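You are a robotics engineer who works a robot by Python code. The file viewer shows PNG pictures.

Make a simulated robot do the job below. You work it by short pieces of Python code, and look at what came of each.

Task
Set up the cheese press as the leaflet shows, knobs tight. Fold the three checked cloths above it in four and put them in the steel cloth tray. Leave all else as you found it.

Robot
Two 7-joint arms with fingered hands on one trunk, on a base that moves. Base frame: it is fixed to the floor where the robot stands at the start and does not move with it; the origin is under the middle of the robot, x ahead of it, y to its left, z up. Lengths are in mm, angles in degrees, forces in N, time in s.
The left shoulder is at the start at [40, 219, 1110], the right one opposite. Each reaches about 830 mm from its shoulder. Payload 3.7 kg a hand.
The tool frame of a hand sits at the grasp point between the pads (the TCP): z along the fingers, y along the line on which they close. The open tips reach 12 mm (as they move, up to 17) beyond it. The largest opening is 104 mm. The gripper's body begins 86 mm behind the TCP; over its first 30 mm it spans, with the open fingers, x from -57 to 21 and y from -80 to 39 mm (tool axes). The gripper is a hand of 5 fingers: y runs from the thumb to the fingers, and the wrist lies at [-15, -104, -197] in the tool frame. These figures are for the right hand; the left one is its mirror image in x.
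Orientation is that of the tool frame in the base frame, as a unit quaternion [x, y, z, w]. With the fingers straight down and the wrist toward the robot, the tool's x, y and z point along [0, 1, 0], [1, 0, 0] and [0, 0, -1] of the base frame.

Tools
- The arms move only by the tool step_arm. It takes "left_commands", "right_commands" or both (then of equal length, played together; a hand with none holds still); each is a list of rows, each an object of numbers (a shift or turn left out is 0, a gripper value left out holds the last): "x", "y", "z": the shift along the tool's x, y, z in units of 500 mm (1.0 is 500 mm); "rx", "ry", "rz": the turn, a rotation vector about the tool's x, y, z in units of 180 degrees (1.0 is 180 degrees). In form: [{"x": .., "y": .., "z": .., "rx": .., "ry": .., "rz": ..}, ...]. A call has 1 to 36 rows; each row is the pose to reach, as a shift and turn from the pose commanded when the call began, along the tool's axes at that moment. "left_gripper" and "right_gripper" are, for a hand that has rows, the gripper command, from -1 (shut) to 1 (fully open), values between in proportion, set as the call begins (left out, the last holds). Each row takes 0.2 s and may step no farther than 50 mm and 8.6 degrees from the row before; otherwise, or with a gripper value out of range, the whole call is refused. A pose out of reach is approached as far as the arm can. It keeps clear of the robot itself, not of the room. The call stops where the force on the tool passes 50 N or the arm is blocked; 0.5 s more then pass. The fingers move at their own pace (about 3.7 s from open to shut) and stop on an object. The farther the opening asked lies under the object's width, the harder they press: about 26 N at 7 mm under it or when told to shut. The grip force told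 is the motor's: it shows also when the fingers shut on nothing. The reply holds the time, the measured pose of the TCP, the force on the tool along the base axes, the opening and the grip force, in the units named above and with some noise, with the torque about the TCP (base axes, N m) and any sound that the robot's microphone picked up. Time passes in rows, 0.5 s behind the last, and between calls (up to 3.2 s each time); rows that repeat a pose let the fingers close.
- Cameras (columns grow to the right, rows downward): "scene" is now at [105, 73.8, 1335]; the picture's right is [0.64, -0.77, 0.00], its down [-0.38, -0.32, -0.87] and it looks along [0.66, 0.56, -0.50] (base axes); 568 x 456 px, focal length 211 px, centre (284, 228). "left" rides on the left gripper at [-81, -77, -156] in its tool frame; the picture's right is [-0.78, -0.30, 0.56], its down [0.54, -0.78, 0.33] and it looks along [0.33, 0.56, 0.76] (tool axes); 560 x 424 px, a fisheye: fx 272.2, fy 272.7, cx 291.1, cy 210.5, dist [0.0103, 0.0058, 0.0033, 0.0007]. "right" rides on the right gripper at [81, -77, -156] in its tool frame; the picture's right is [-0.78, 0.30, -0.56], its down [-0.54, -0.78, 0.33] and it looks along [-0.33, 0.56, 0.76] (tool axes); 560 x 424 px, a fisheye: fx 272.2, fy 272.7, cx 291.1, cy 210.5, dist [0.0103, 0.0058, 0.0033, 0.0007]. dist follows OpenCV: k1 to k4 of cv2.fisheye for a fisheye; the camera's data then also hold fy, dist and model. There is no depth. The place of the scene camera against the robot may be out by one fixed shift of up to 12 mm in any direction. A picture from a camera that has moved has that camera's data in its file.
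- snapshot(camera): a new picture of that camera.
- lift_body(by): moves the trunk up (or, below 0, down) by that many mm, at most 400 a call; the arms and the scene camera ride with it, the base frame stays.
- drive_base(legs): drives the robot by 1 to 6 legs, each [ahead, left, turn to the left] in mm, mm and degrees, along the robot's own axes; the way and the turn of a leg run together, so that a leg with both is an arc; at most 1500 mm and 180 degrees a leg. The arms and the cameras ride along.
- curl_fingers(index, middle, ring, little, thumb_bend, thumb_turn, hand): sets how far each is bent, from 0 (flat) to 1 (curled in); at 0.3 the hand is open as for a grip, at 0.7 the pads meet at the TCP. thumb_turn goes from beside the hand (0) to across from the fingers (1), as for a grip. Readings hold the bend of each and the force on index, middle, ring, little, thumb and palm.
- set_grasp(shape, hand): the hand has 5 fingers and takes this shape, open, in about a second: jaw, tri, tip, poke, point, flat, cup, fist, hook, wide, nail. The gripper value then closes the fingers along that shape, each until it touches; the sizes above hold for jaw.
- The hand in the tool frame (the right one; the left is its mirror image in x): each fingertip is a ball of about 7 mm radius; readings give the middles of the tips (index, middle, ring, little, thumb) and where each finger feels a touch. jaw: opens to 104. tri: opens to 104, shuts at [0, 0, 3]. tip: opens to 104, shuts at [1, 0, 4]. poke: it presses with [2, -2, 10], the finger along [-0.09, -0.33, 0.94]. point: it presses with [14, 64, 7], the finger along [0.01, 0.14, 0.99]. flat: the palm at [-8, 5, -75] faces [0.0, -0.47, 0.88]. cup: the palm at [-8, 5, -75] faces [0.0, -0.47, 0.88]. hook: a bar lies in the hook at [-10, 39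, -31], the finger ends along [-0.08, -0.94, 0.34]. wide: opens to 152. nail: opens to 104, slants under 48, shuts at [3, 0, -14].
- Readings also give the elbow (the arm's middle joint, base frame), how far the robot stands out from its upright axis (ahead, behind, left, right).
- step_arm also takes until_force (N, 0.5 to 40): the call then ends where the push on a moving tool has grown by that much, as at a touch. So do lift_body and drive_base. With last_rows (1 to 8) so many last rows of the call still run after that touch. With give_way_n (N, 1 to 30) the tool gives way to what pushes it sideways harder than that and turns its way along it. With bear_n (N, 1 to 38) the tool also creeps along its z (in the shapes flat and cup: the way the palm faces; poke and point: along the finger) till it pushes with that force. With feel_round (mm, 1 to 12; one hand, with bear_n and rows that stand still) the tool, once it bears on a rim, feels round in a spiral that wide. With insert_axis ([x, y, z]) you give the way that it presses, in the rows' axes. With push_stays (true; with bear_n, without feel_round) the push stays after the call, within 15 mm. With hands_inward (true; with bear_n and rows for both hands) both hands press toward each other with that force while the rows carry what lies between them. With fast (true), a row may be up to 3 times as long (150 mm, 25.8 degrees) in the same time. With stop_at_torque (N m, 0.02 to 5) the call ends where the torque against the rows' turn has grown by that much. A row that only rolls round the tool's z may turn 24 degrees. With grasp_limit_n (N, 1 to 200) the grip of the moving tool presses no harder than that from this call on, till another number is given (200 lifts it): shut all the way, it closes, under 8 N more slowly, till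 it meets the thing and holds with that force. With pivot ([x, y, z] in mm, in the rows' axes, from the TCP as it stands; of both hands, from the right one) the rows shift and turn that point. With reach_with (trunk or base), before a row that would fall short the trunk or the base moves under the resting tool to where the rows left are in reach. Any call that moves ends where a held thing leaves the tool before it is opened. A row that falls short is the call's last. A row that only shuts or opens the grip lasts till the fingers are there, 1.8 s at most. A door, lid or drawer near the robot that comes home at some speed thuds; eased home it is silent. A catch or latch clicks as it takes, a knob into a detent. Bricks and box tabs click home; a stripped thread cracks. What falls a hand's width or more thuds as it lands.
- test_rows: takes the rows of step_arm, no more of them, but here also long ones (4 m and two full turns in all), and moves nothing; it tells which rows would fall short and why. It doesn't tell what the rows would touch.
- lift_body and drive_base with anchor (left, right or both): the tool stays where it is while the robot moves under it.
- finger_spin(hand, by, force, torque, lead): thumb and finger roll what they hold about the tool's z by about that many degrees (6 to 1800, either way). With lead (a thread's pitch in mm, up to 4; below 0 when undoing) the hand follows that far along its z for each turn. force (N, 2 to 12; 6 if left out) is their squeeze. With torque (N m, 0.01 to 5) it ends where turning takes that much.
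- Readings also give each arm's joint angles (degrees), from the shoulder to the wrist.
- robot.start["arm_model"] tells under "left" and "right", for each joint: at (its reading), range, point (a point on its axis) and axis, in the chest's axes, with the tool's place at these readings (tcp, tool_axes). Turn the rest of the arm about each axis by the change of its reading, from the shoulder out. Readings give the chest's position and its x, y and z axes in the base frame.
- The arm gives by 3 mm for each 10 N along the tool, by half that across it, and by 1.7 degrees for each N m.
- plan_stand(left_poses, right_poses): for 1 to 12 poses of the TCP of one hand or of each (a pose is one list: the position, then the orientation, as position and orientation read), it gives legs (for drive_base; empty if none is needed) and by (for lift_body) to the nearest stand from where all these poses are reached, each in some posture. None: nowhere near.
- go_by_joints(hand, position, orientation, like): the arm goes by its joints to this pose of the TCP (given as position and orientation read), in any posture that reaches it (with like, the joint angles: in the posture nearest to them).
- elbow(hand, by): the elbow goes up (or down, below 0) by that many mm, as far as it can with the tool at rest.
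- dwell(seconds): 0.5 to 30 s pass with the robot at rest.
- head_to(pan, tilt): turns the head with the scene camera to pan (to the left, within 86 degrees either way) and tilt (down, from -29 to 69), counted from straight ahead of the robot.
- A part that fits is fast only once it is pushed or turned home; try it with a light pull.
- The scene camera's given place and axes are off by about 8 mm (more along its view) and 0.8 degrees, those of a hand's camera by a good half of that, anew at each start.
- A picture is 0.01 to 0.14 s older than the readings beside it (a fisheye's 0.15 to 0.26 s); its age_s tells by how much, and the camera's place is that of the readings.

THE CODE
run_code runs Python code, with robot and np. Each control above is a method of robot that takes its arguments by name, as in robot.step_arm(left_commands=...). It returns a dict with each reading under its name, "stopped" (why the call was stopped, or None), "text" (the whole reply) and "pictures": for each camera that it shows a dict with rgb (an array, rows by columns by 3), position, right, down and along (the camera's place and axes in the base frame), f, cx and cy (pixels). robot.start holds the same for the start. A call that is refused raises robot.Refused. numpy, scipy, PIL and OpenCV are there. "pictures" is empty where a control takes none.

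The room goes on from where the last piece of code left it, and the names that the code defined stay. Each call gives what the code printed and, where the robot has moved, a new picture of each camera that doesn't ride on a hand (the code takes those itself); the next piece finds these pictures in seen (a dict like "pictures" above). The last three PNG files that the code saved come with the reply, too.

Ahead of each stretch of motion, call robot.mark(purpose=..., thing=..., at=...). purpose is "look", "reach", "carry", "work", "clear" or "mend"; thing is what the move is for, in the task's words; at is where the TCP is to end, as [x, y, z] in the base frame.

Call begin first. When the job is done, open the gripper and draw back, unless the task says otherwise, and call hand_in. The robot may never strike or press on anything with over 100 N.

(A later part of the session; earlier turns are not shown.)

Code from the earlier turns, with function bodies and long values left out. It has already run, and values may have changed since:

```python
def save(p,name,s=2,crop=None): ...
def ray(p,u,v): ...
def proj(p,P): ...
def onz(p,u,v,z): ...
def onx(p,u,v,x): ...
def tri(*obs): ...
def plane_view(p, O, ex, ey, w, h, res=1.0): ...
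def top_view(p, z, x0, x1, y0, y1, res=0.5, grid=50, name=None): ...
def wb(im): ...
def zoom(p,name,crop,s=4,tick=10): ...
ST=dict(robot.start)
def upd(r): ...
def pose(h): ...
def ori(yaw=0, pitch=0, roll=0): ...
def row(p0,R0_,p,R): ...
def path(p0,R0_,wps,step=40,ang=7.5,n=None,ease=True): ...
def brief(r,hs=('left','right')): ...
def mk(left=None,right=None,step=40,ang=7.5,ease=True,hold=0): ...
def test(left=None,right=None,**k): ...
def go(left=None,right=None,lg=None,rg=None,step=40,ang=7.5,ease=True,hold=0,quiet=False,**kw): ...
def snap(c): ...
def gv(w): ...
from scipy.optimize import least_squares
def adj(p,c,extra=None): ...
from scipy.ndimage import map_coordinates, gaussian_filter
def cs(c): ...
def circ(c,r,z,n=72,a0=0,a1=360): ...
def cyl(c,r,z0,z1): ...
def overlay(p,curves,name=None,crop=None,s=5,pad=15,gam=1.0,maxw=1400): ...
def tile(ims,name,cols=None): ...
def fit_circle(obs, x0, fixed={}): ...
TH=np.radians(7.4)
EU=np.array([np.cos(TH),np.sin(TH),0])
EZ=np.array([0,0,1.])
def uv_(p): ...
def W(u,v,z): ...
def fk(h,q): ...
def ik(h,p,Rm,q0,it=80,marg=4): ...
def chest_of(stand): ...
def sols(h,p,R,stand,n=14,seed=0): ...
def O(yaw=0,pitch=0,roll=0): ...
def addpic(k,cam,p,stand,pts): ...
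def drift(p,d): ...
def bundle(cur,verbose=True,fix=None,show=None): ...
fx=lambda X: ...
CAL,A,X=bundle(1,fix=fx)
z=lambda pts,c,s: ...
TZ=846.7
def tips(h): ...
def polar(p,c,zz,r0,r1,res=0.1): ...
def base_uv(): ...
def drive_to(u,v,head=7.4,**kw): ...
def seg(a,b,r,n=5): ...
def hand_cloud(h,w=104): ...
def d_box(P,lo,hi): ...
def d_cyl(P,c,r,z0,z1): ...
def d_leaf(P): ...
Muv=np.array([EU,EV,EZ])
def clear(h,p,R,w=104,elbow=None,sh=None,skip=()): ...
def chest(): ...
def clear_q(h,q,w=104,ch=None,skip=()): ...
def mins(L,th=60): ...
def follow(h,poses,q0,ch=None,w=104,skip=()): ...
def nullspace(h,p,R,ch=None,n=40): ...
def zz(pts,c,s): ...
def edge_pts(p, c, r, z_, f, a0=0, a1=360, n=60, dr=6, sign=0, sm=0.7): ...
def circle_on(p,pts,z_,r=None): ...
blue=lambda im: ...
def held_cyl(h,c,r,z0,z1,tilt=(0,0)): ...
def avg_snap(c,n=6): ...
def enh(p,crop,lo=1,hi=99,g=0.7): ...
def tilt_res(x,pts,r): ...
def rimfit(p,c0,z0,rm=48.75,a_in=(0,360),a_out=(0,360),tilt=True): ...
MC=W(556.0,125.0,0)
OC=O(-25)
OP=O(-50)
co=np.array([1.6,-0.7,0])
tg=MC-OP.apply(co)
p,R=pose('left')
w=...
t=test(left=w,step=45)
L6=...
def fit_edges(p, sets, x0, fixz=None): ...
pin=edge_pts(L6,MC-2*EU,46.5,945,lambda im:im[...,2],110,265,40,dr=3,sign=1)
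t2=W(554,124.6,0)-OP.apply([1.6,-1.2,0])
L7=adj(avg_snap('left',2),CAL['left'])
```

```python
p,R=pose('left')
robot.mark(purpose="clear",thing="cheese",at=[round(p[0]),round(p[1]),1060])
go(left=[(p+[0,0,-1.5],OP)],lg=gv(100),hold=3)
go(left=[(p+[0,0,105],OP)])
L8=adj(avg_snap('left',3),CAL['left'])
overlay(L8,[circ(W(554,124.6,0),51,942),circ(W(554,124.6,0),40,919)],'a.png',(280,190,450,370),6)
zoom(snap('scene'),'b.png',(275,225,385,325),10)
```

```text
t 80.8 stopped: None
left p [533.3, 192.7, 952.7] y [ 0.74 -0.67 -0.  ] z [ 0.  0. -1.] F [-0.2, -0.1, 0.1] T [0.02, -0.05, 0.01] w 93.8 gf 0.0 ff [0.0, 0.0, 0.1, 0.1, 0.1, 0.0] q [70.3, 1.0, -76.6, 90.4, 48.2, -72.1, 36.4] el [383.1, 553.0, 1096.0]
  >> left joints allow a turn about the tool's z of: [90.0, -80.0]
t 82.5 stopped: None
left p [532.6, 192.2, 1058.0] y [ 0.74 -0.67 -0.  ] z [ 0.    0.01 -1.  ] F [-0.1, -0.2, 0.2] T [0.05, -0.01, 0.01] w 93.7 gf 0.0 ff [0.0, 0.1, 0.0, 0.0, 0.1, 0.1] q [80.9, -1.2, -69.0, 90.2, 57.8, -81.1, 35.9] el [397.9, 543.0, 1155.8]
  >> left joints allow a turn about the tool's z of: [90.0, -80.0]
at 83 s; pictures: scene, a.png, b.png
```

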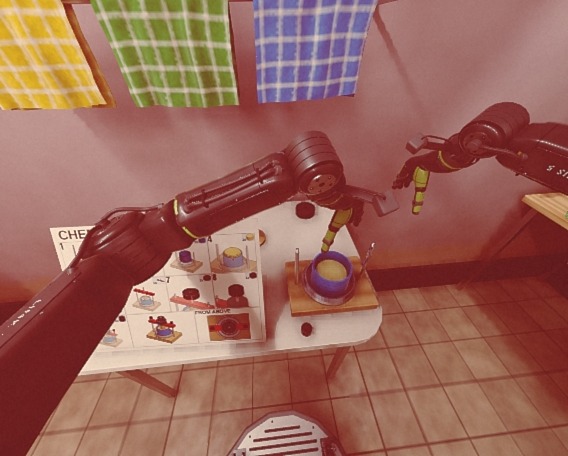

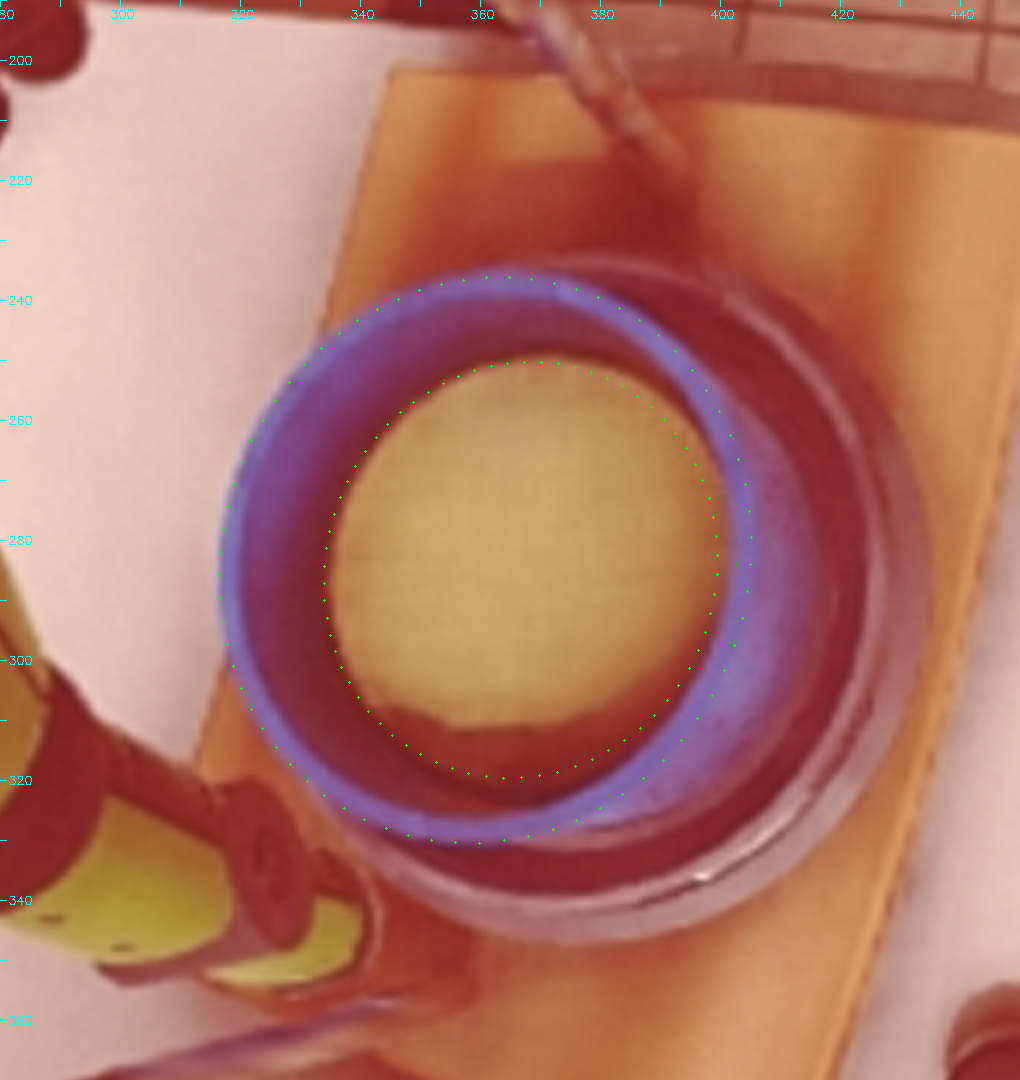

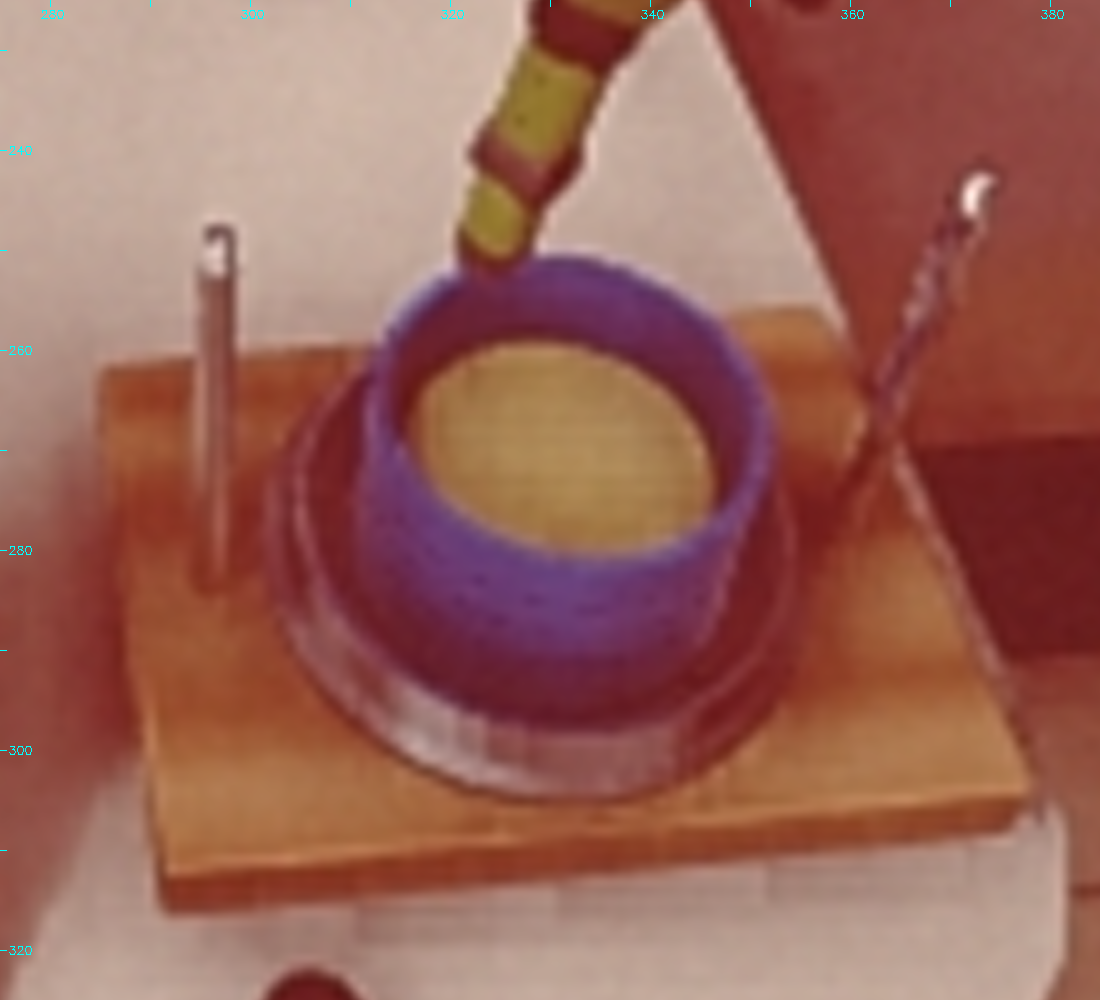

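```python
for yaw in (10,20,30):
    a=follow('right',path(*pose('right'),[(W(750,150,1030),O(yaw/2)),(W(769,340,940),O(yaw))]),ST['right_joint angles'],w=55)
    b=follow('right',path(W(769,340,940),O(yaw),[(W(769.5,346,888),O(yaw))]),a['q'],w=55); print(yaw,a,b)
lw=[(W(545,160,1150),O(-50)),(W(540,400,1195),O(-55)),(W(640,640,1180),O(-70))]
print(follow('left',path(*pose('left'),lw),ST['left_joint angles']))
# bar pick from a stand farther left and forward
for st in [(235,560,7.4,1200),(235,600,7.4,1150),(225,620,7.4,1150)]:
    for q in nullspace('left',W(835,827,862),O(-90),chest_of(st),14): print(st,q.round(),mins([clear_q('left',q,55,chest_of(st))]))
```

```text
10 {'q': array([  87.,   -2.,  -98.,   49., -116.,   56., -129.]), 'err': np.float64(0.002), 'margin': 21, 'clear': {'leaflet': 29}} {'q': array([  81.,   -5., -100.,   43., -118.,   51., -129.]), 'err': np.float64(0.0), 'margin': 18, 'clear': {'leaflet': 13, 'leafback': 42, 'rodL': 48, 'table': 28}}
20 {'q': array([  86.,    0.,  -96.,   49., -110.,   51., -143.]), 'err': np.float64(0.002), 'margin': 23, 'clear': {'leaflet': 41}} {'q': array([  81.,   -3.,  -98.,   43., -112.,   46., -144.]), 'err': np.float64(0.0), 'margin': 20, 'clear': {'leaflet': 28, 'leafback': 39, 'rodL': 48, 'table': 28}}
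30 {'q': array([  85.,    1.,  -94.,   47., -103.,   48., -159.]), 'err': np.float64(0.001), 'margin': 13, 'clear': {'leaflet': 55}} {'q': array([  80.,   -2.,  -95.,   41., -104.,   43., -161.]), 'err': np.float64(0.0), 'margin': 11, 'clear': {'leaflet': 42, 'leafback': 34, 'rodL': 49, 'table': 28}}
{'q': array([  86.,   46.,  -37.,   59.,   94., -110.,  -51.]), 'err': np.float64(0.001), 'margin': 5, 'clear': {'leaflet': 59}}
(235, 600, 7.4, 1150) [ 90.  -3. 121.  35.  97.  92.  57.] {'leaflet': 33, 'table': 2, 'tray': 11}
(235, 600, 7.4, 1150) [ 67.  21. -33.  35.  76. -94. -87.] {'table': 2, 'tray': 11}
(235, 600, 7.4, 1150) [  64.   14.   -9.   35.   52. -101.  -90.] {'table': 2, 'tray': 11}
(235, 600, 7.4, 1150) [  64.   10.    6.   35. -143.  104.   87.] {'table': 2, 'tray': 11}
(235, 600, 7.4, 1150) [ 73.  26. -61.  35. -79.  86.  94.] {'table': 2, 'tray': 11}
(235, 600, 7.4, 1150) [ 81.  28. -92.  35. -52.  78.  90.] {'table': 2, 'tray': 11}
(235, 600, 7.4, 1150) [ 95.   1. 143.  35.  75.  85.  58.] {'leaflet': 59, 'table': 2, 'tray': 10}
(225, 620, 7.4, 1150) [ 88.  -3. 121.  30.  97.  90.  62.] {'leaflet': 52, 'table': 2, 'tray': 11}
(225, 620, 7.4, 1150) [ 69.  17. -34.  30.  75. -93. -87.] {'table': 2, 'tray': 11}
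(225, 620, 7.4, 1150) [ 67.  11.  -8.  30.  49. -99. -91.] {'table': 2, 'tray': 11}
(225, 620, 7.4, 1150) [  67.    7.    9.   30. -148.  102.   86.] {'table': 2, 'tray': 11}
(225, 620, 7.4, 1150) [ 74.  22. -63.  30. -78.  85.  93.] {'table': 2, 'tray': 11}
(225, 620, 7.4, 1150) [ 82.  23. -93.  30. -51.  78.  89.] {'table': 2, 'tray': 11}
(225, 620, 7.4, 1150) [ 92.   0. 142.  30.  76.  85.  62.] {'table': 2, 'tray': 11}
at 83 s; pictures: none, as the robot has not moved
```

```python
OF=O(24)
lw=[(W(548,165,1150),O(-50)),(W(540,420,1185),O(-54)),(W(570,690,1160),O(-60))]
rw=[(W(700,-10,1060),O(0)),(W(755,160,1020),O(12)),(W(767,340,935),OF)]
robot.mark(purpose="reach",thing="wooden follower",at=W(769,346,888).round().tolist())
t=test(left=lw,right=rw,step=45)
if 'every row' in t['text']:
    go(left=lw,right=rw,step=45,lg=gv(58),rg=60/76-1)
    R10=adj(avg_snap('right',2),CAL['right'])
    fc=W(769.5,344,0)
    overlay(R10,cyl(fc,45,TZ,857)+cyl(fc,15,857,899)+[t[None] for t in tips('right')],'a.png',(170,170,370,380),5)
    print(ST['right_fingertips'],ST['right_shape'])
```

```text
16 rows: every row is in reach
left fingertips at the last pose, as now bent (base frame): [[509.0, 710.0, 1155.0], [522.0, 720.0, 1154.0], [536.0, 729.0, 1157.0], [547.0, 741.0, 1176.0], [444.0, 805.0, 1156.0]]
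right fingertips at the last pose, as now bent (base frame): [[760.0, 471.0, 931.0], [769.0, 457.0, 931.0], [780.0, 443.0, 935.0], [786.0, 429.0, 954.0], [667.0, 407.0, 933.0]]
t 87.5 stopped: None
left p [479.5, 759.5, 1158.2] y [ 0.61 -0.79  0.  ] z [-0. -0. -1.] F [-0.1, -0.1, 0.3] T [0.05, -0.01, 0.0] w 58.2 gf 0.0 ff [0.1, 0.0, 0.0, 0.0, 0.0, 0.1] q [72.3, 62.2, -29.0, 79.9, 100.0, -105.8, -39.1] el [203.1, 823.1, 1168.1]
right p [715.7, 437.4, 935.3] y [ 0.86  0.52 -0.01] z [-0.   -0.01 -1.  ] F [-0.3, -0.2, 0.2] T [0.01, -0.03, 0.0] w 60.0 gf 0.1 ff [0.0, 0.0, 0.0, 0.0, 0.1, 0.0] q [85.5, 2.4, -95.4, 50.8, -109.1, 50.1, -147.6] el [451.1, 139.9, 1172.0]
  >> left joints allow a turn about the tool's z of: [40.0, -200.0]
  >> right joints allow a turn about the tool's z of: [50.0, -10.0]
[[6.0, 37.2, 3.8], [-10.4, 36.7, 4.2], [-28.2, 37.8, 0.0], [-42.4, 40.1, -11.8], [0.2, -38.4, 3.4]] wide
at 88 s; pictures: scene, a.png
```

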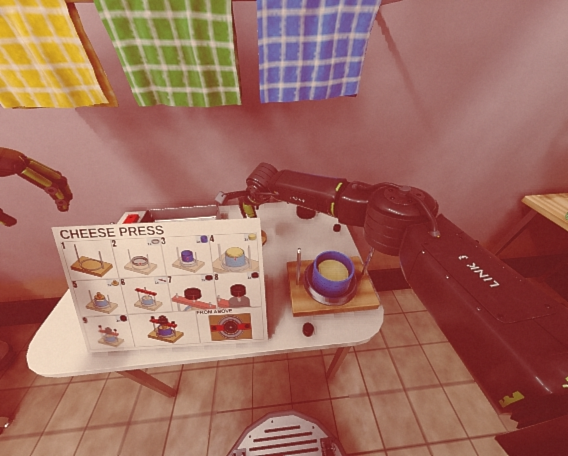

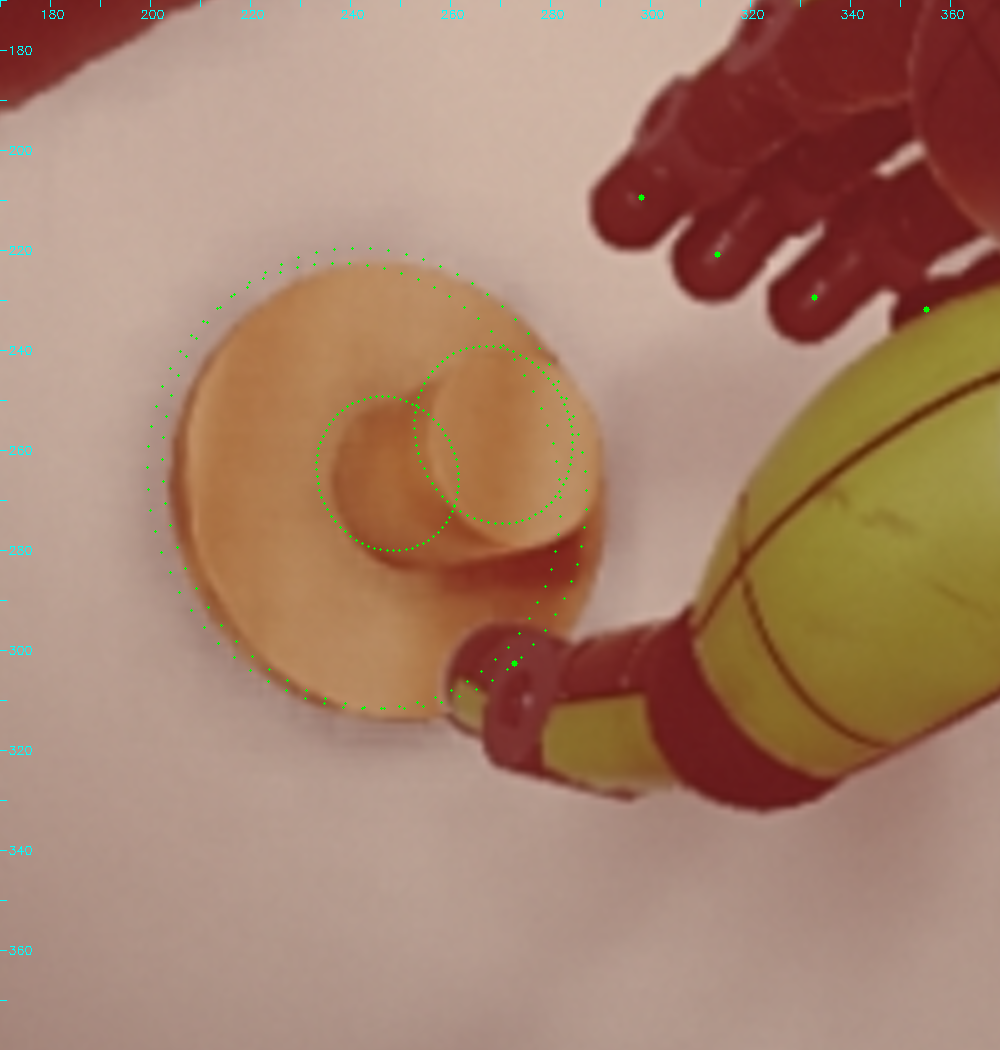

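```python
pe=zz([(170,480),(385,262),(604,470),(395,720),(225,645),(230,335),(545,350)],(170,170),5)
print([uv_(onz(R10,272.4,259.6,z_)) for z_ in (897,900)], uv_(onz(R10,250.6,266.8,857)))
fc=(onz(R10,272.4,259.6,899)+onz(R10,250.6,266.8,857))/2; fc[2]=0
pg=fc+2.0*OF.apply([1,0,0])+[0,0,886]
go(right=[(pg+[0,0,22],OF)],quiet=True)
r=go(right=[(pg,OF)],step=10,until_force=4)
if not r['stopped']:
    go(right=[(pg,OF)],rg=20/76-1,hold=7,grasp_limit_n=14)
    print(ST['right_fingertips'],ST.get('right_touch'))
    R11=adj(avg_snap('right',2),CAL['right']); zt=ST['right_position'][2]
    overlay(R11,held_cyl('right',(-2,0),44.5,zt-857,zt-TZ)+held_cyl('right',(-2,0),16.5,zt-899,zt-857),'a.png',(200,170,380,350),5)
```

```text
[array([771.5, 339.8, 897. ]), array([769.7, 340.5, 900. ])] [770.4 340.5 857. ]
t 89.6 stopped: None
right p [718.8, 438.7, 885.2] y [0.86 0.52 0.  ] z [ 0. -0. -1.] F [-0.3, 0.0, 0.1] T [-0.01, -0.04, -0.01] w 60.0 gf 0.1 ff [0.0, 0.0, 0.0, 0.1, 0.0, 0.1] q [80.4, 0.1, -96.9, 45.3, -110.7, 44.6, -148.9] el [444.9, 152.0, 1144.2]
  >> right joints allow a turn about the tool's z of: [50.0, -10.0]
t 91.3 stopped: None
right p [719.3, 438.7, 886.7] y [ 0.85  0.52 -0.01] z [-0.01 -0.   -1.  ] F [0.0, 0.3, 0.6] T [-0.05, 0.03, 0.01] w 26.2 gf 9.5 ff [4.3, 3.7, 0.0, 0.1, 8.2, 0.1] q [80.5, -0.1, -96.5, 44.5, -109.8, 45.1, -150.1] el [444.8, 154.0, 1144.9]
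  >> right joints allow a turn about the tool's z of: [50.0, -10.0]
[[6.2, 18.3, 3.9], [-11.4, 19.5, 4.0], [-27.9, 14.5, 0.2], [-43.5, 15.5, -12.3], [-0.6, -21.9, 3.5]] [[3.9, 14.7, 3.5], [-10.0, 14.8, 4.5], None, None, [-0.8, -17.2, 3.0]]
at 91 s; pictures: scene, a.png
```

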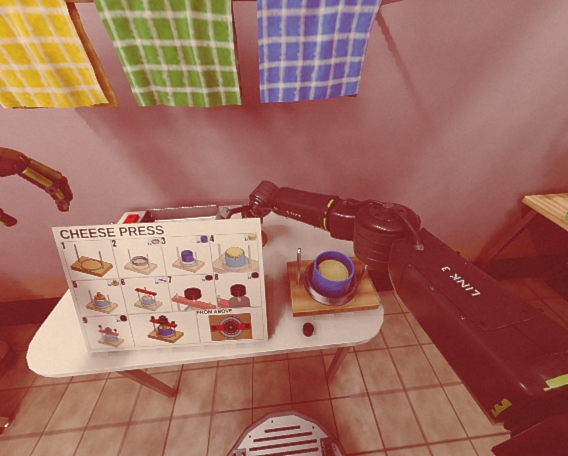

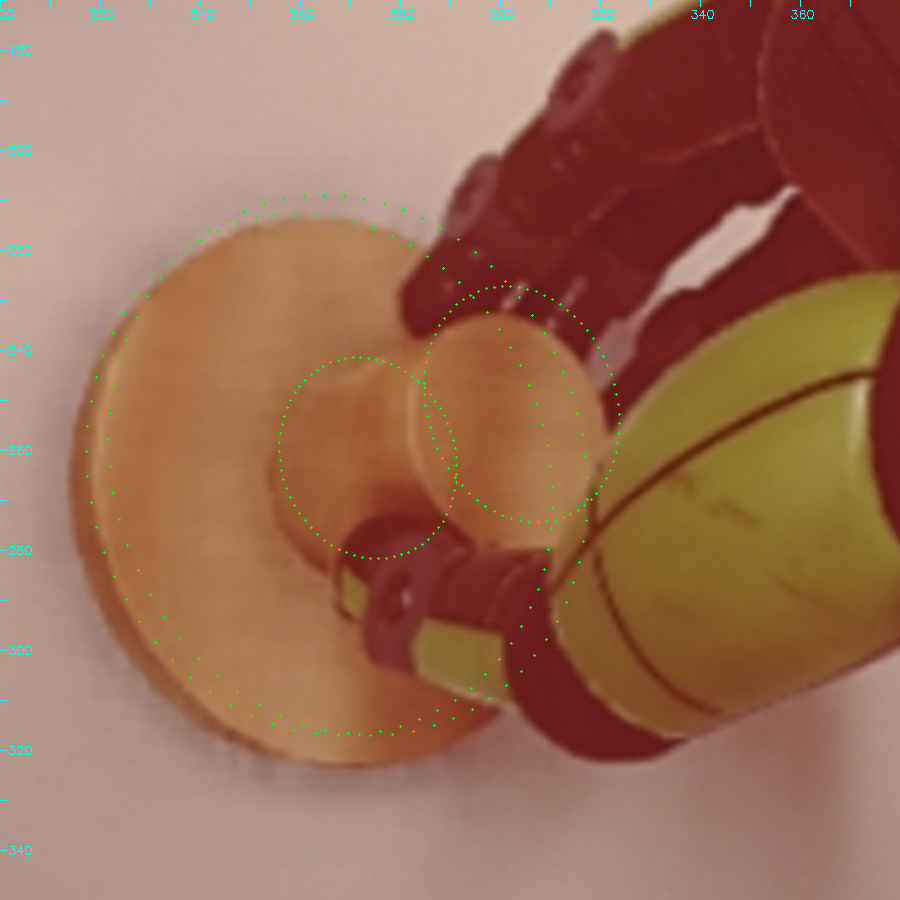

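```python
fo=np.array([-2,-4.5,0]); MC=W(556.5,124.8,0); OFP=O(5); tg=MC-OFP.apply(fo)
robot.mark(purpose="carry",thing="wooden follower",at=[round(tg[0]),round(tg[1]),962])
p,R=pose('right')
w=[(p+W(0,-8,60),OF),(W(725,200,1005),O(15)),(W(640,132,1015),O(8)),(tg+[0,0,1000],OFP)]
print(follow('right',path(p,R,w),ST['right_joint angles'],w=30))
t=test(right=w)
if 'every row' in t['text']:
    go(right=w)
    R12=adj(avg_snap('right',3),CAL['right'])
    overlay(R12,held_cyl('right',fo,45,29.7,40)+[circ(MC,46.5,947),circ(MC,51,947)],'a.png',(180,170,380,370),5)
```

```text
{'q': array([  97.,   54.,  -98.,  127., -124.,   73., -105.]), 'err': np.float64(0.001), 'margin': 17, 'clear': {'leaflet': 39, 'leafback': 53, 'rodR': 44, 'table': 48}}
12 rows: every row is in reach
right fingertips at the last pose, as now bent (base frame): [[556.0, 207.0, 995.0], [561.0, 191.0, 995.0], [559.0, 173.0, 999.0], [564.0, 158.0, 1011.0], [518.0, 192.0, 996.0]]
t 94.2 stopped: None
right p [539.4, 196.5, 999.3] y [0.98 0.21 0.01] z [ 0.01  0.   -1.  ] F [0.1, -0.2, -0.5] T [0.02, 0.05, 0.02] w 25.7 gf 13.9 ff [6.5, 5.5, 0.0, 0.0, 11.5, 0.1] q [95.5, 54.7, -96.9, 127.6, -125.0, 73.3, -105.8] el [364.9, -126.1, 1216.1]
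  >> right joints allow a turn about the tool's z of: [310.0, -40.0]
at 94 s; pictures: scene, a.png
```

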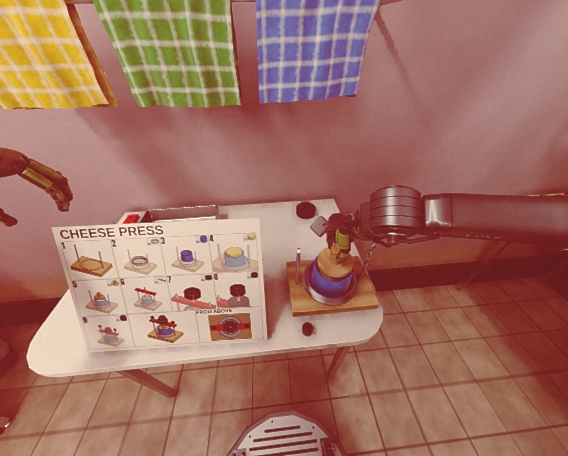

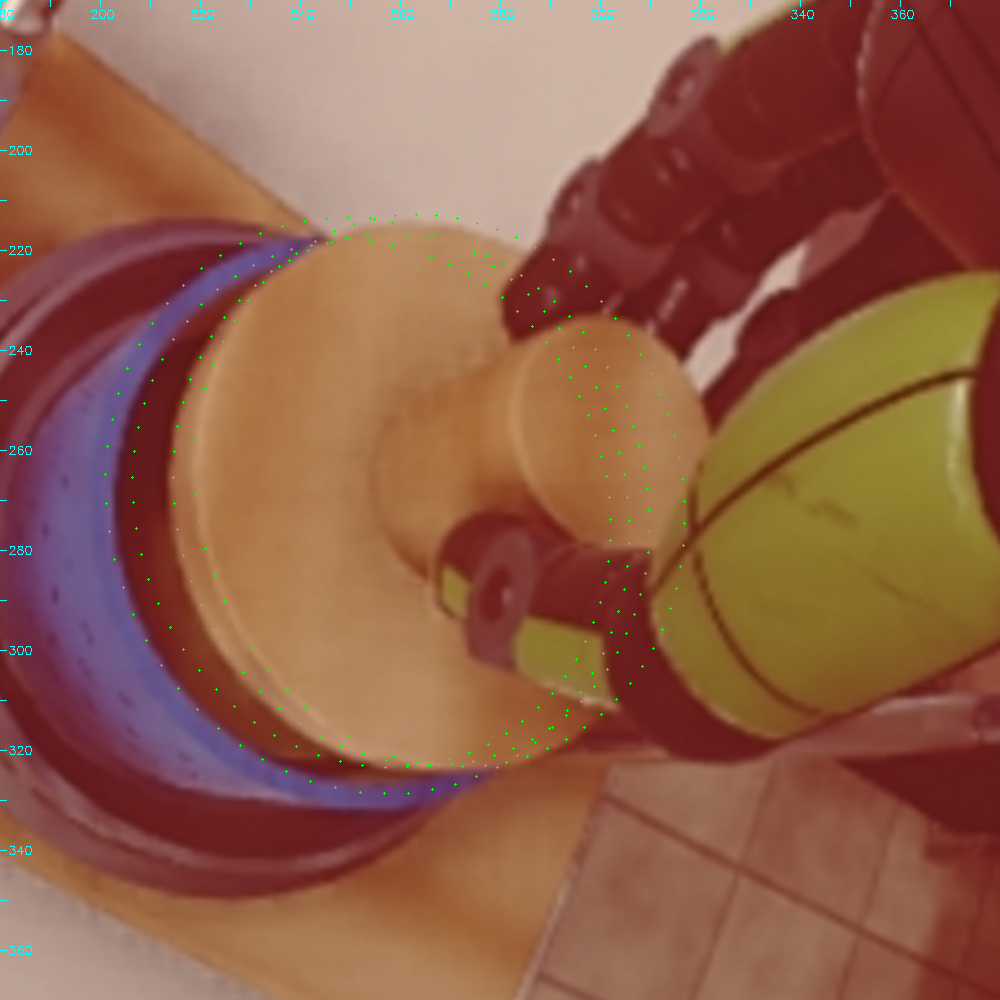

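```python
p,R=pose('right')
pin=edge_pts(R12,MC-3*EU,46.5,947,lambda im:im[...,2],50,205,40,dr=3,sign=1)
xm,e=fit_edges(R12,[(pin,46.6)],[*MC[:2],947],947); print('mould',uv_(xm),e, uv_(fit_edges(R12,[(pin,46.6)],[*MC[:2],947])[0]))
c1=p+R.apply(fo)
pf=edge_pts(R12,c1,44.5,p[2]-39,lambda im:im[...,1],75,195,40,dr=3,sign=-1)
pt=np.vstack([edge_pts(R12,c1,44.5,p[2]-30,lambda im:im[...,1],15,55,12,dr=3),edge_pts(R12,c1,44.5,p[2]-30,lambda im:im[...,1],205,235,10,dr=3)])
def res(x): return np.concatenate([np.linalg.norm(np.array([onz(R12,u,v,z_)[:2] for u,v in pts])-x[:2],axis=1)-x[2] for pts,z_ in((pf,p[2]-39),(pt,p[2]-30.5))])
s=least_squares(res,[*c1[:2],44.5],loss='soft_l1',f_scale=.3); print('fol',uv_(s.x[:2]),s.x[2],np.median(np.abs(s.fun)))
d=np.array([*(xm[:2]-s.x[:2]),0]); print(uv_(d))
if np.linalg.norm(d)<5:
    t2=p+d; t2[2]=0
    go(right=[(t2+[0,0,993],OFP)],step=6,quiet=True)
    r=go(right=[(t2+[0,0,953],OFP)],step=4.5,until_force=3,ease=False)
    R13=adj(avg_snap('right',2),CAL['right']); zoom(R13,'a.png',(180,170,380,370),5)
```

```text
mould [552.4 125.6 947. ] 0.14 [553.1 125.2 943.8]
fol [554.8 123.4   0. ] 44.84271578772156 0.14028786005865612
[-2.4  2.2  0. ]
t 97.2 stopped: stopped in row 8 (right hand): the force on the tool changed by as much as was asked; the commanded pose now lies on the row's line, as far along as the tool got
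right p [536.9, 199.1, 964.5] y [ 0.98  0.21 -0.  ] z [-0.  0. -1.] F [-0.3, 0.0, 1.1] T [-0.01, -0.06, 0.0] w 25.9 gf 14.7 ff [7.0, 5.9, 0.0, 0.0, 12.4, 0.0] q [90.9, 53.9, -98.9, 127.2, -130.7, 71.4, -103.5] el [369.0, -123.0, 1199.1]
  >> right joints allow a turn about the tool's z of: [300.0, -40.0]
  >> stopped in row 8 (right hand): the force on the tool changed by as much as was asked; the commanded pose now lies on the row's line, as far along as the tool got
at 97 s; pictures: scene, a.png
```

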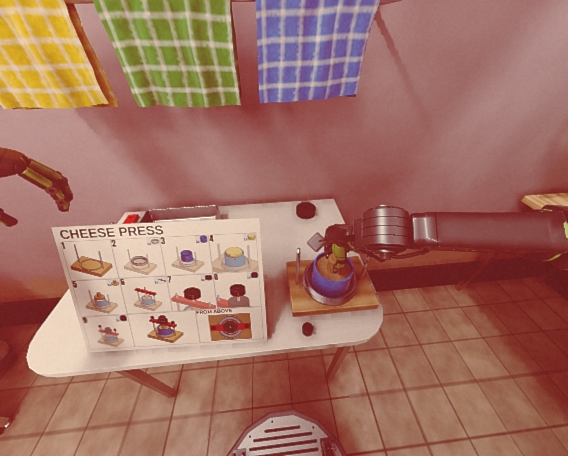

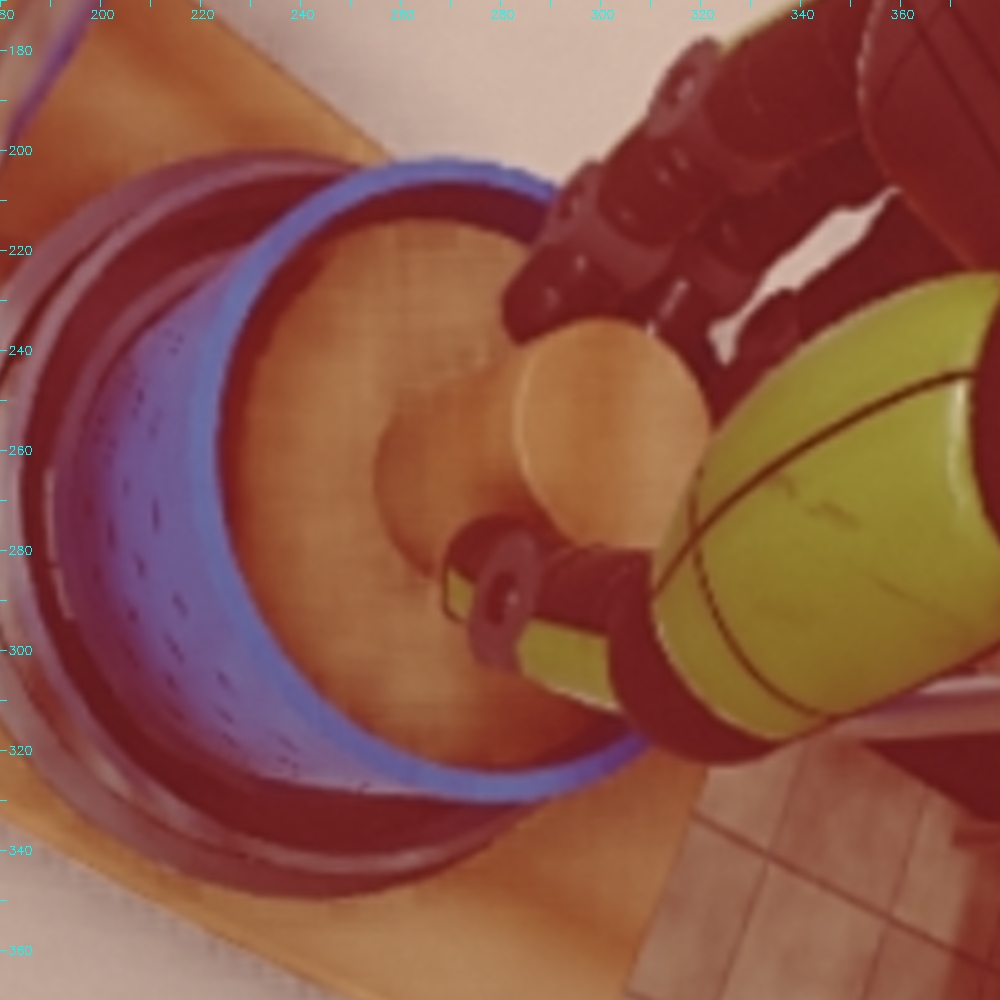

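```python
p,R=pose('right')
robot.mark(purpose="clear",thing="wooden follower",at=[round(p[0]),round(p[1]),1040])
go(right=[(p,OFP)],rg=46/76-1,hold=3,quiet=True)
go(right=[(p+[0,0,85],OFP)])
R14r=avg_snap('right',3); R14=adj(R14r,CAL['right']); zoom(R14,'a.png',(130,160,400,380),4.5)
st=(250,590,7.4,1200); ch=chest_of(st); b0=base_uv()[0]; d=W(st[0]-b0[0],st[1]-b0[1],0)
OW=O(-35); OB=O(-90)
rw=[(W(640,40,1075),O(-10)),(W(885,140,1010)-d,OW)]
a=follow('right',path(*pose('right'),rw),ST['right_joint angles'],w=96); print(a)
print(mins([clear_q('right',a['q'],96,chest_of((b0[0]+(st[0]-b0[0])*t,b0[1]+(st[1]-b0[1])*t,7.4,1200))) for t in np.linspace(0,1,8)]))
print(follow('right',path(W(885,140,1010),OW,[(W(900,134,930),OW),(W(900,134,864),OW)]),a['q'],ch,w=96))
pl,Rl=pose('left')
print(mins([clear_q('left',ST['left_joint angles'],58,chest_of((b0[0]+(st[0]-b0[0])*t,b0[1]+(st[1]-b0[1])*t,7.4,1200))) for t in np.linspace(0,1,8)]))
print(follow('left',path(pl+d,Rl,[(W(800,870,1030),O(-85)),(W(835,827,950),OB),(W(835,827,862),OB)]),ST['left_joint angles'],ch,w=56))
```

```text
t 100.1 stopped: None
right p [536.9, 199.4, 1048.7] y [ 0.98  0.21 -0.  ] z [-0. -0. -1.] F [-0.2, 0.2, -0.1] T [-0.02, -0.03, -0.01] w 46.1 gf 0.0 ff [0.0, 0.0, 0.0, 0.0, 0.1, 0.1] q [100.4, 54.0, -91.7, 126.8, -115.7, 78.1, -109.2] el [366.0, -124.1, 1235.0]
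  >> right joints allow a turn about the tool's z of: [310.0, -40.0]
{'q': array([  94.,   51.,  -95.,   65., -117.,   66., -124.]), 'err': np.float64(0.0), 'margin': 20, 'clear': {'rodR': 48}}
{'wall': 31, 'cloths': -2}
{'q': array([  78.,   44.,  -98.,   52., -120.,   49., -120.]), 'err': np.float64(0.002), 'margin': 44, 'clear': {'wall': 19, 'table': 4, 'cloths': 20}}
{'leaflet': 44}
{'q': array([ 63.,  25., -45.,  37.,  87., -87., -89.]), 'err': np.float64(0.001), 'margin': 10, 'clear': {'table': 2, 'cloths': 53, 'tray': 10}}
at 100 s; pictures: scene, a.png
```

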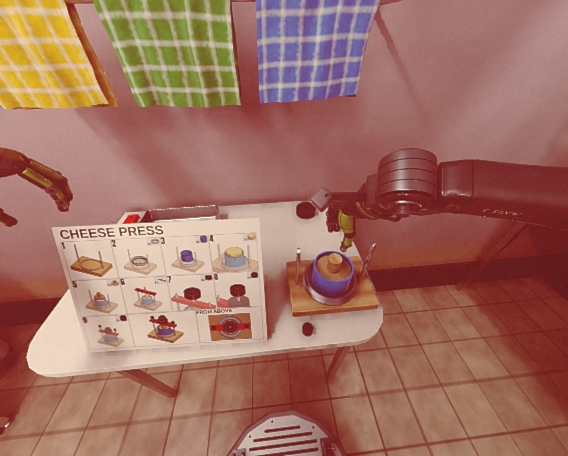

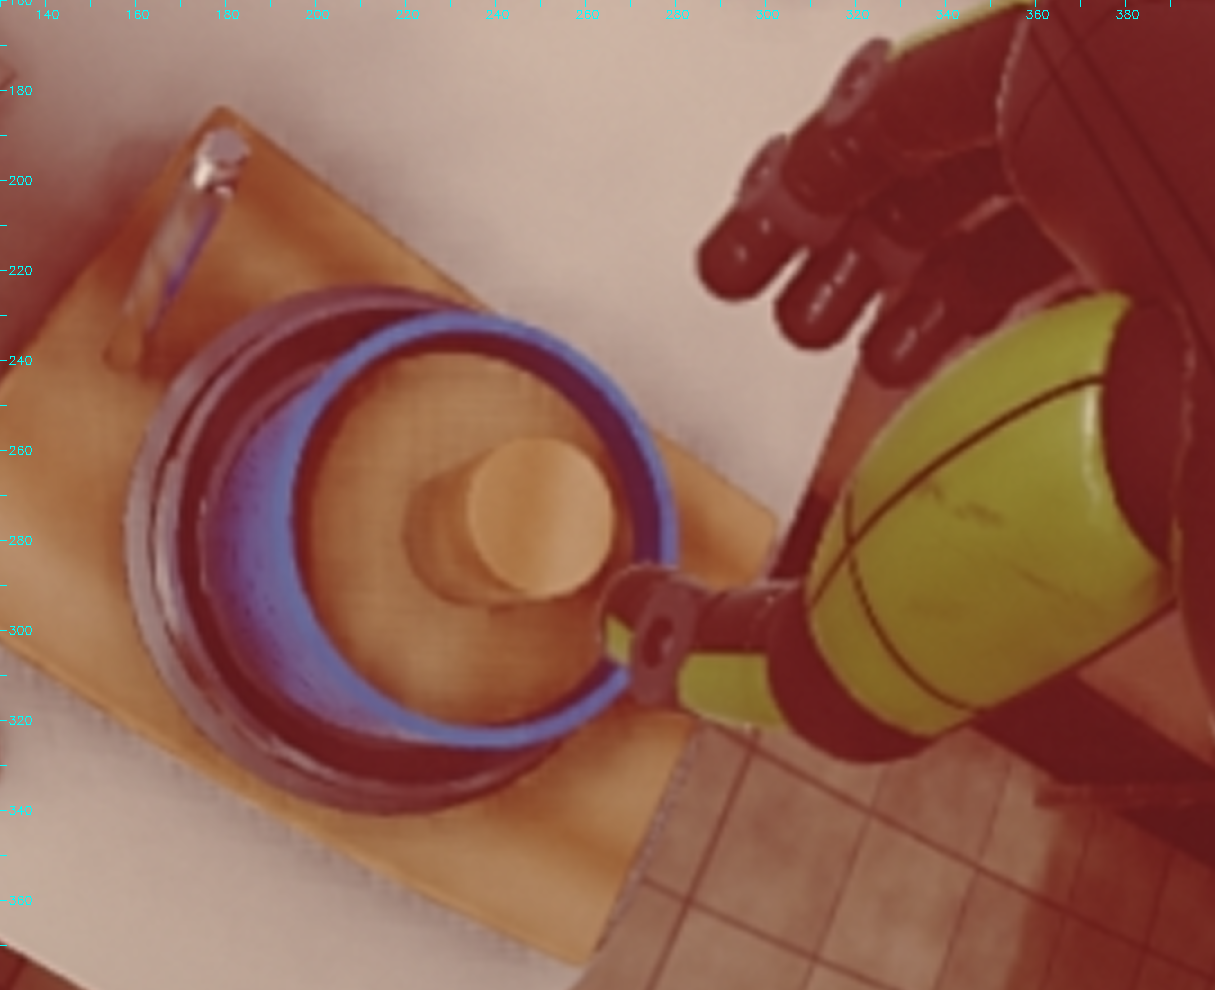

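```python
rw=[(W(640,30,1070),O(-10)),(W(885,138,960)-d,OW)]
a=follow('right',path(*pose('right'),rw),ST['right_joint angles'],w=96); print(a)
print(mins([clear_q('right',a['q'],96,chest_of((b0[0]+(st[0]-b0[0])*t,b0[1]+(st[1]-b0[1])*t,7.4,1200))) for t in np.linspace(0,1,8)]))
robot.mark(purpose="reach",thing="red bar and large weight",at=W(835,827,862).round().tolist())
t=test(right=rw)
if 'every row' in t['text']:
    go(right=rw,rg=100/76-1)
    drive_to(*st[:2])
    lw=[(W(800,870,1030),O(-85)),(W(832,830,935),OB)]
    t=test(left=lw)
    if 'every row' in t['text']:
        go(left=lw)
        L9r=avg_snap('left',3); L9=adj(L9r,CAL['left']); R15=adj(avg_snap('right',3),CAL['right'])
        def boxc(c,yaw,hl,hw,z0,z1,n=25):
            a=np.radians(yaw)+TH; e1=np.array([np.cos(a),np.sin(a),0]); e2=np.array([-np.sin(a),np.cos(a),0]); out=[]
            for z_ in (z0,z1):
                C=[np.array([c[0],c[1],z_])+sx*hl*e1+sy*hw*e2 for sx,sy in((1,1),(1,-1),(-1,-1),(-1,1),(1,1))]
                out+=[np.linspace(C[i],C[i+1],n) for i in range(4)]
            return out
        bc=W(835,827.2,0)
        overlay(L9,boxc(bc,0,111,18,TZ,865.5)+[circ(bc+s*91.5*EU,5,865.5,16) for s in(1,-1)]+cyl(bc,4.5,865.5,914)+[t[None] for t in tips('left')],'a.png',(150,90,480,424),3.6)
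        overlay(R15,cyl(W(899.8,134.3,0),39,TZ,873)+[t[None] for t in tips('right')],'b.png',(170,150,370,370),5)
```

```text
{'q': array([  89.,   50.,  -96.,   64., -119.,   61., -121.]), 'err': np.float64(0.002), 'margin': 20, 'clear': {'rodR': 41}}
{'wall': 29, 'cloths': 47}
11 rows: every row is in reach
right fingertips at the last pose, as now bent (base frame): [[792.0, -69.0, 958.0], [784.0, -84.0, 958.0], [777.0, -100.0, 962.0], [771.0, -114.0, 974.0], [735.0, -46.0, 958.0]]
t 102.8 stopped: None
right p [763.1, -61.2, 961.1] y [ 0.89 -0.46  0.01] z [ 0. -0. -1.] F [-0.4, 0.2, 0.6] T [-0.02, -0.01, 0.0] w 96.1 gf 0.1 ff [0.0, 0.1, 0.1, 0.1, 0.0, 0.0] q [88.6, 50.8, -95.5, 64.5, -119.3, 60.8, -121.7] el [380.0, -110.0, 1190.8]
  >> right joints allow a turn about the tool's z of: [60.0, -30.0]
drive [134.2 296.5   0. ] None (array([241.4, 597. ]), 7.1)
9 rows: every row is in reach
left fingertips at the last pose, as now bent (base frame): [[716.0, 894.0, 931.0], [733.0, 896.0, 931.0], [750.0, 898.0, 935.0], [764.0, 898.0, 947.0], [713.0, 967.0, 932.0]]
t 108.6 stopped: None
left p [718.3, 930.0, 935.7] y [ 0.13 -0.99  0.  ] z [ 0. -0. -1.] F [0.1, -0.1, 0.2] T [0.03, -0.01, -0.01] w 58.2 gf 0.1 ff [0.0, 0.0, 0.0, 0.0, 0.0, 0.0] q [66.4, 28.6, -41.8, 47.2, 86.7, -93.6, -79.0] el [424.8, 1017.2, 1098.0]
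  >> left joints allow a turn about the tool's z of: [20.0, -220.0]
at 109 s; pictures: scene, a.png, b.png
```

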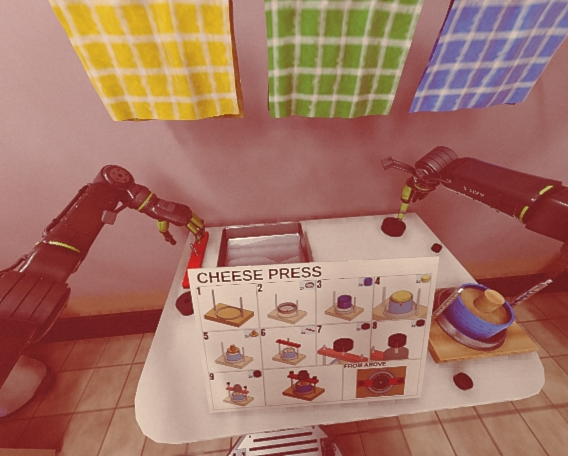

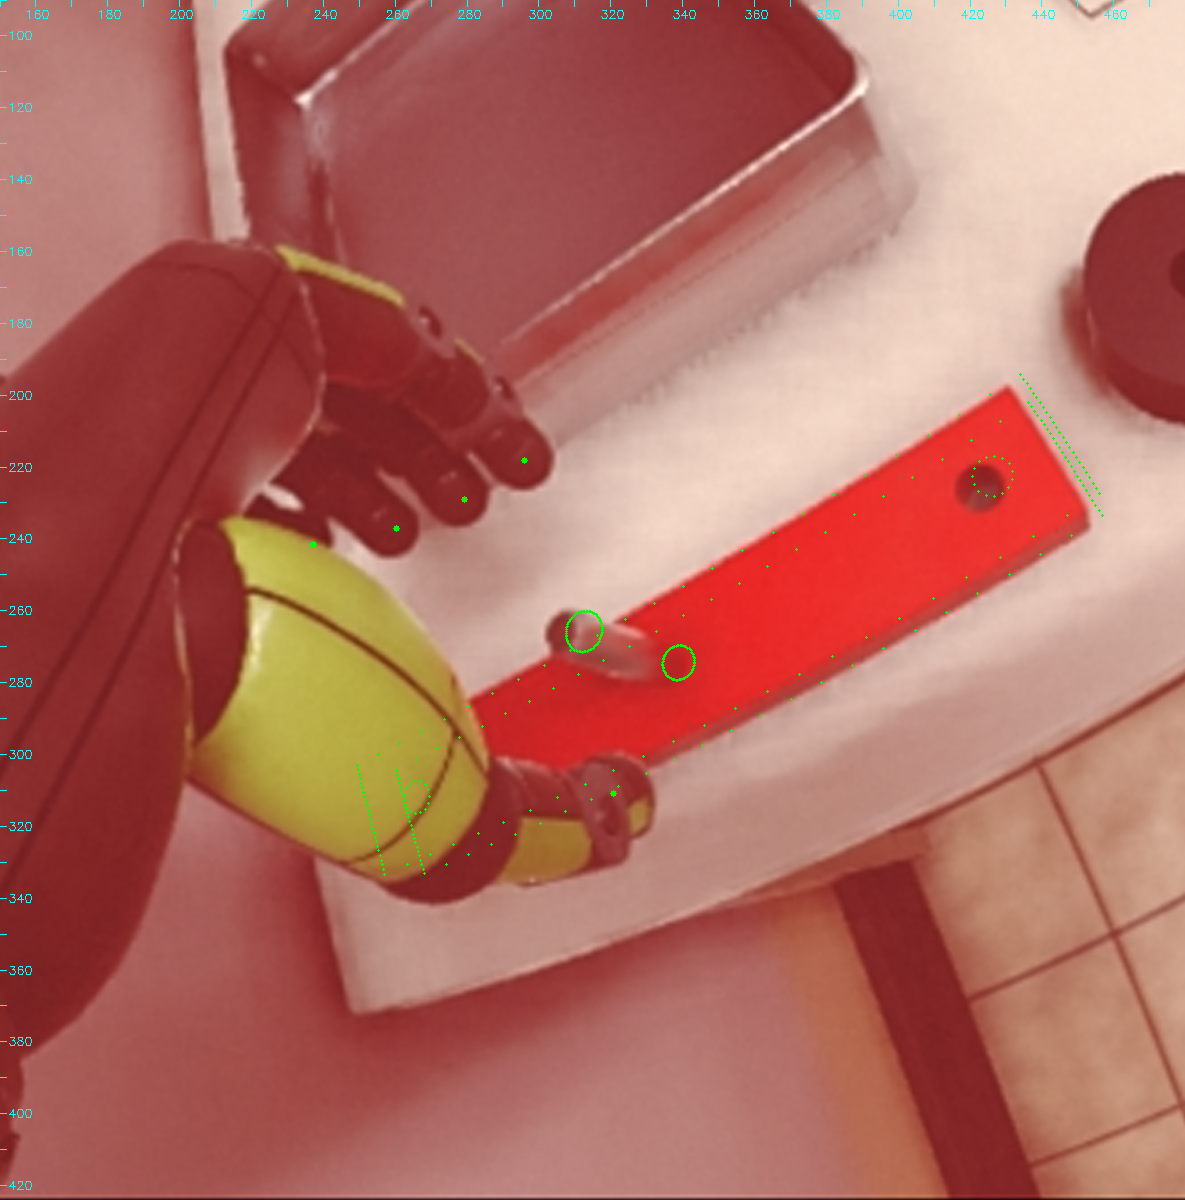

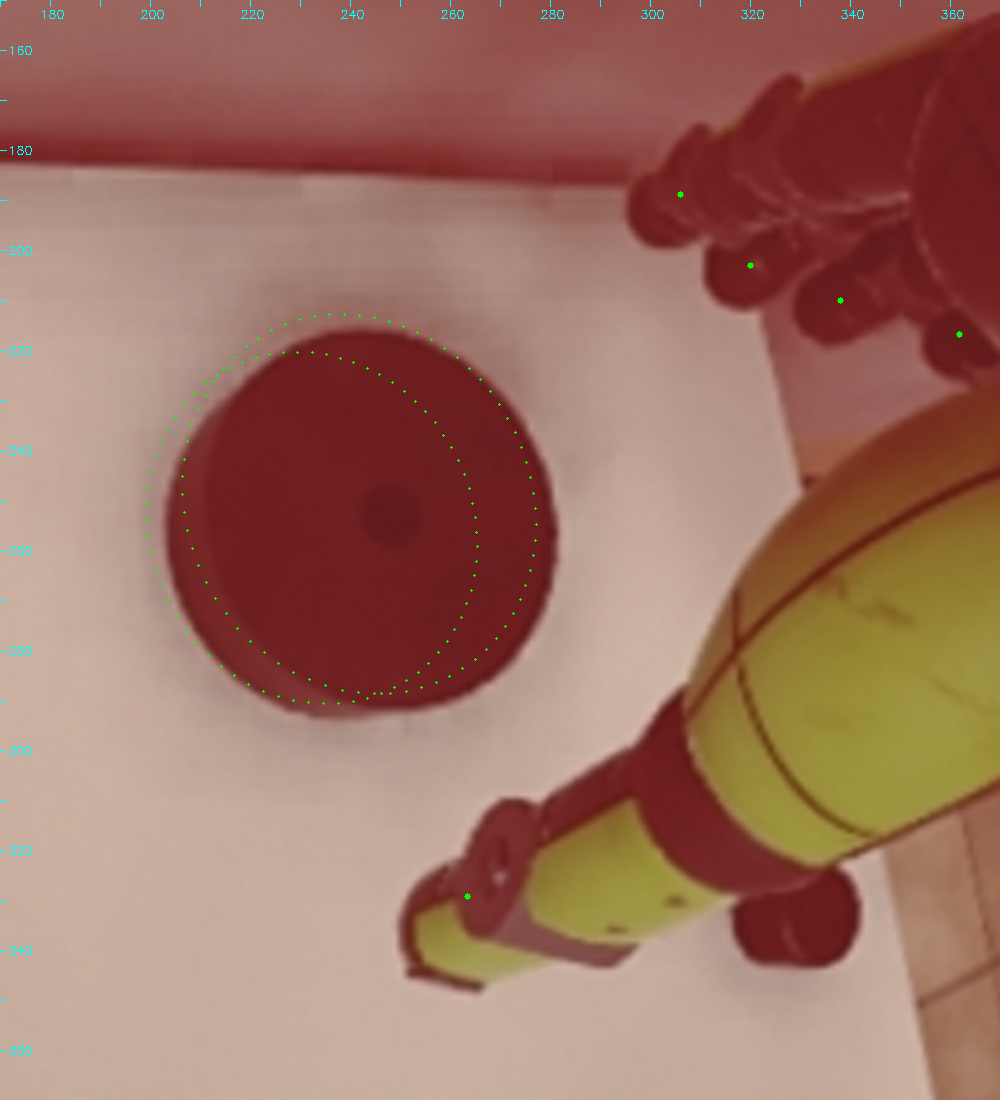

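```python
redf=lambda im:im[...,0]-im[...,1]
def line_pts(p,a,b,f,n=30,dr=5,sign=0,sm=0.7):
    im=gaussian_filter(f(np.asarray(p['rgb']).astype(float)),sm); a=np.array(a,float);b=np.array(b,float); e=(b-a)/np.linalg.norm(b-a); nn=np.cross(EZ,e); out=[]
    for t in np.linspace(0,1,n):
        P=a+(b-a)*t+np.arange(-dr,dr,0.1)[:,None]*nn; uv=proj(p,P); v=map_coordinates(im,[uv[:,1],uv[:,0]],order=3); g=np.gradient(v); g=np.abs(g) if sign==0 else g*sign
        i=int(np.argmax(g))
        if 0<i<len(P)-1: out.append(P[i])
    return np.array(out)
def linefit(P):
    Q=P@Muv.T; c=Q.mean(0); e=np.linalg.svd((Q-c)[:,:2])[2][0]; return c.round(1),e,float(np.std((Q-c)[:,:2]@[-e[1],e[0]]))
for z_ in (863,866,869): print(z_,uv_(onz(L9,422.2,225.3,z_)),uv_(onz(L9,335.5,275.5,z_)),uv_(onz(L9,306.9,265.8,z_+48)))
for v_ in (809,845):
    c,e,sd=linefit(line_pts(L9,W(735,v_,866),W(850,v_,866),redf)); print(c,np.degrees(np.arctan(e[1]/e[0])).round(2),round(sd,2))
print('w1',uv_(onz(R15,248,252.8,873)))
pw=edge_pts(R15,W(897,129,0),39,873,lambda im:im[...,1],-140,20,40,dr=5,sign=1); x,e=circle_on(R15,pw,873); print(uv_(x[:2]),x[2],e)
print(uv_(pose('right')[0]),uv_(pose('left')[0]))
```

```text
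863 [747.7 826.7 863. ] [839.3 825.8 863. ] [840.9 823.7 911. ]
866 [747.8 827.7 866. ] [838.2 826.8 866. ] [839.5 825.  914. ]
869 [747.8 828.7 869. ] [837.1 827.9 869. ] [838.1 826.3 917. ]
[792.5 809.1 866. ] -0.9 0.1
[832.2 849.5 866. ] -0.78 0.07
w1 [896.2 130.2 873. ]
[896.1 130.    0. ] 39.248387722429605 0.11163164856412067
[879.2 139.2 960.5] [832.1 829.7 935.7]
at 109 s; pictures: none, as the robot has not moved
```

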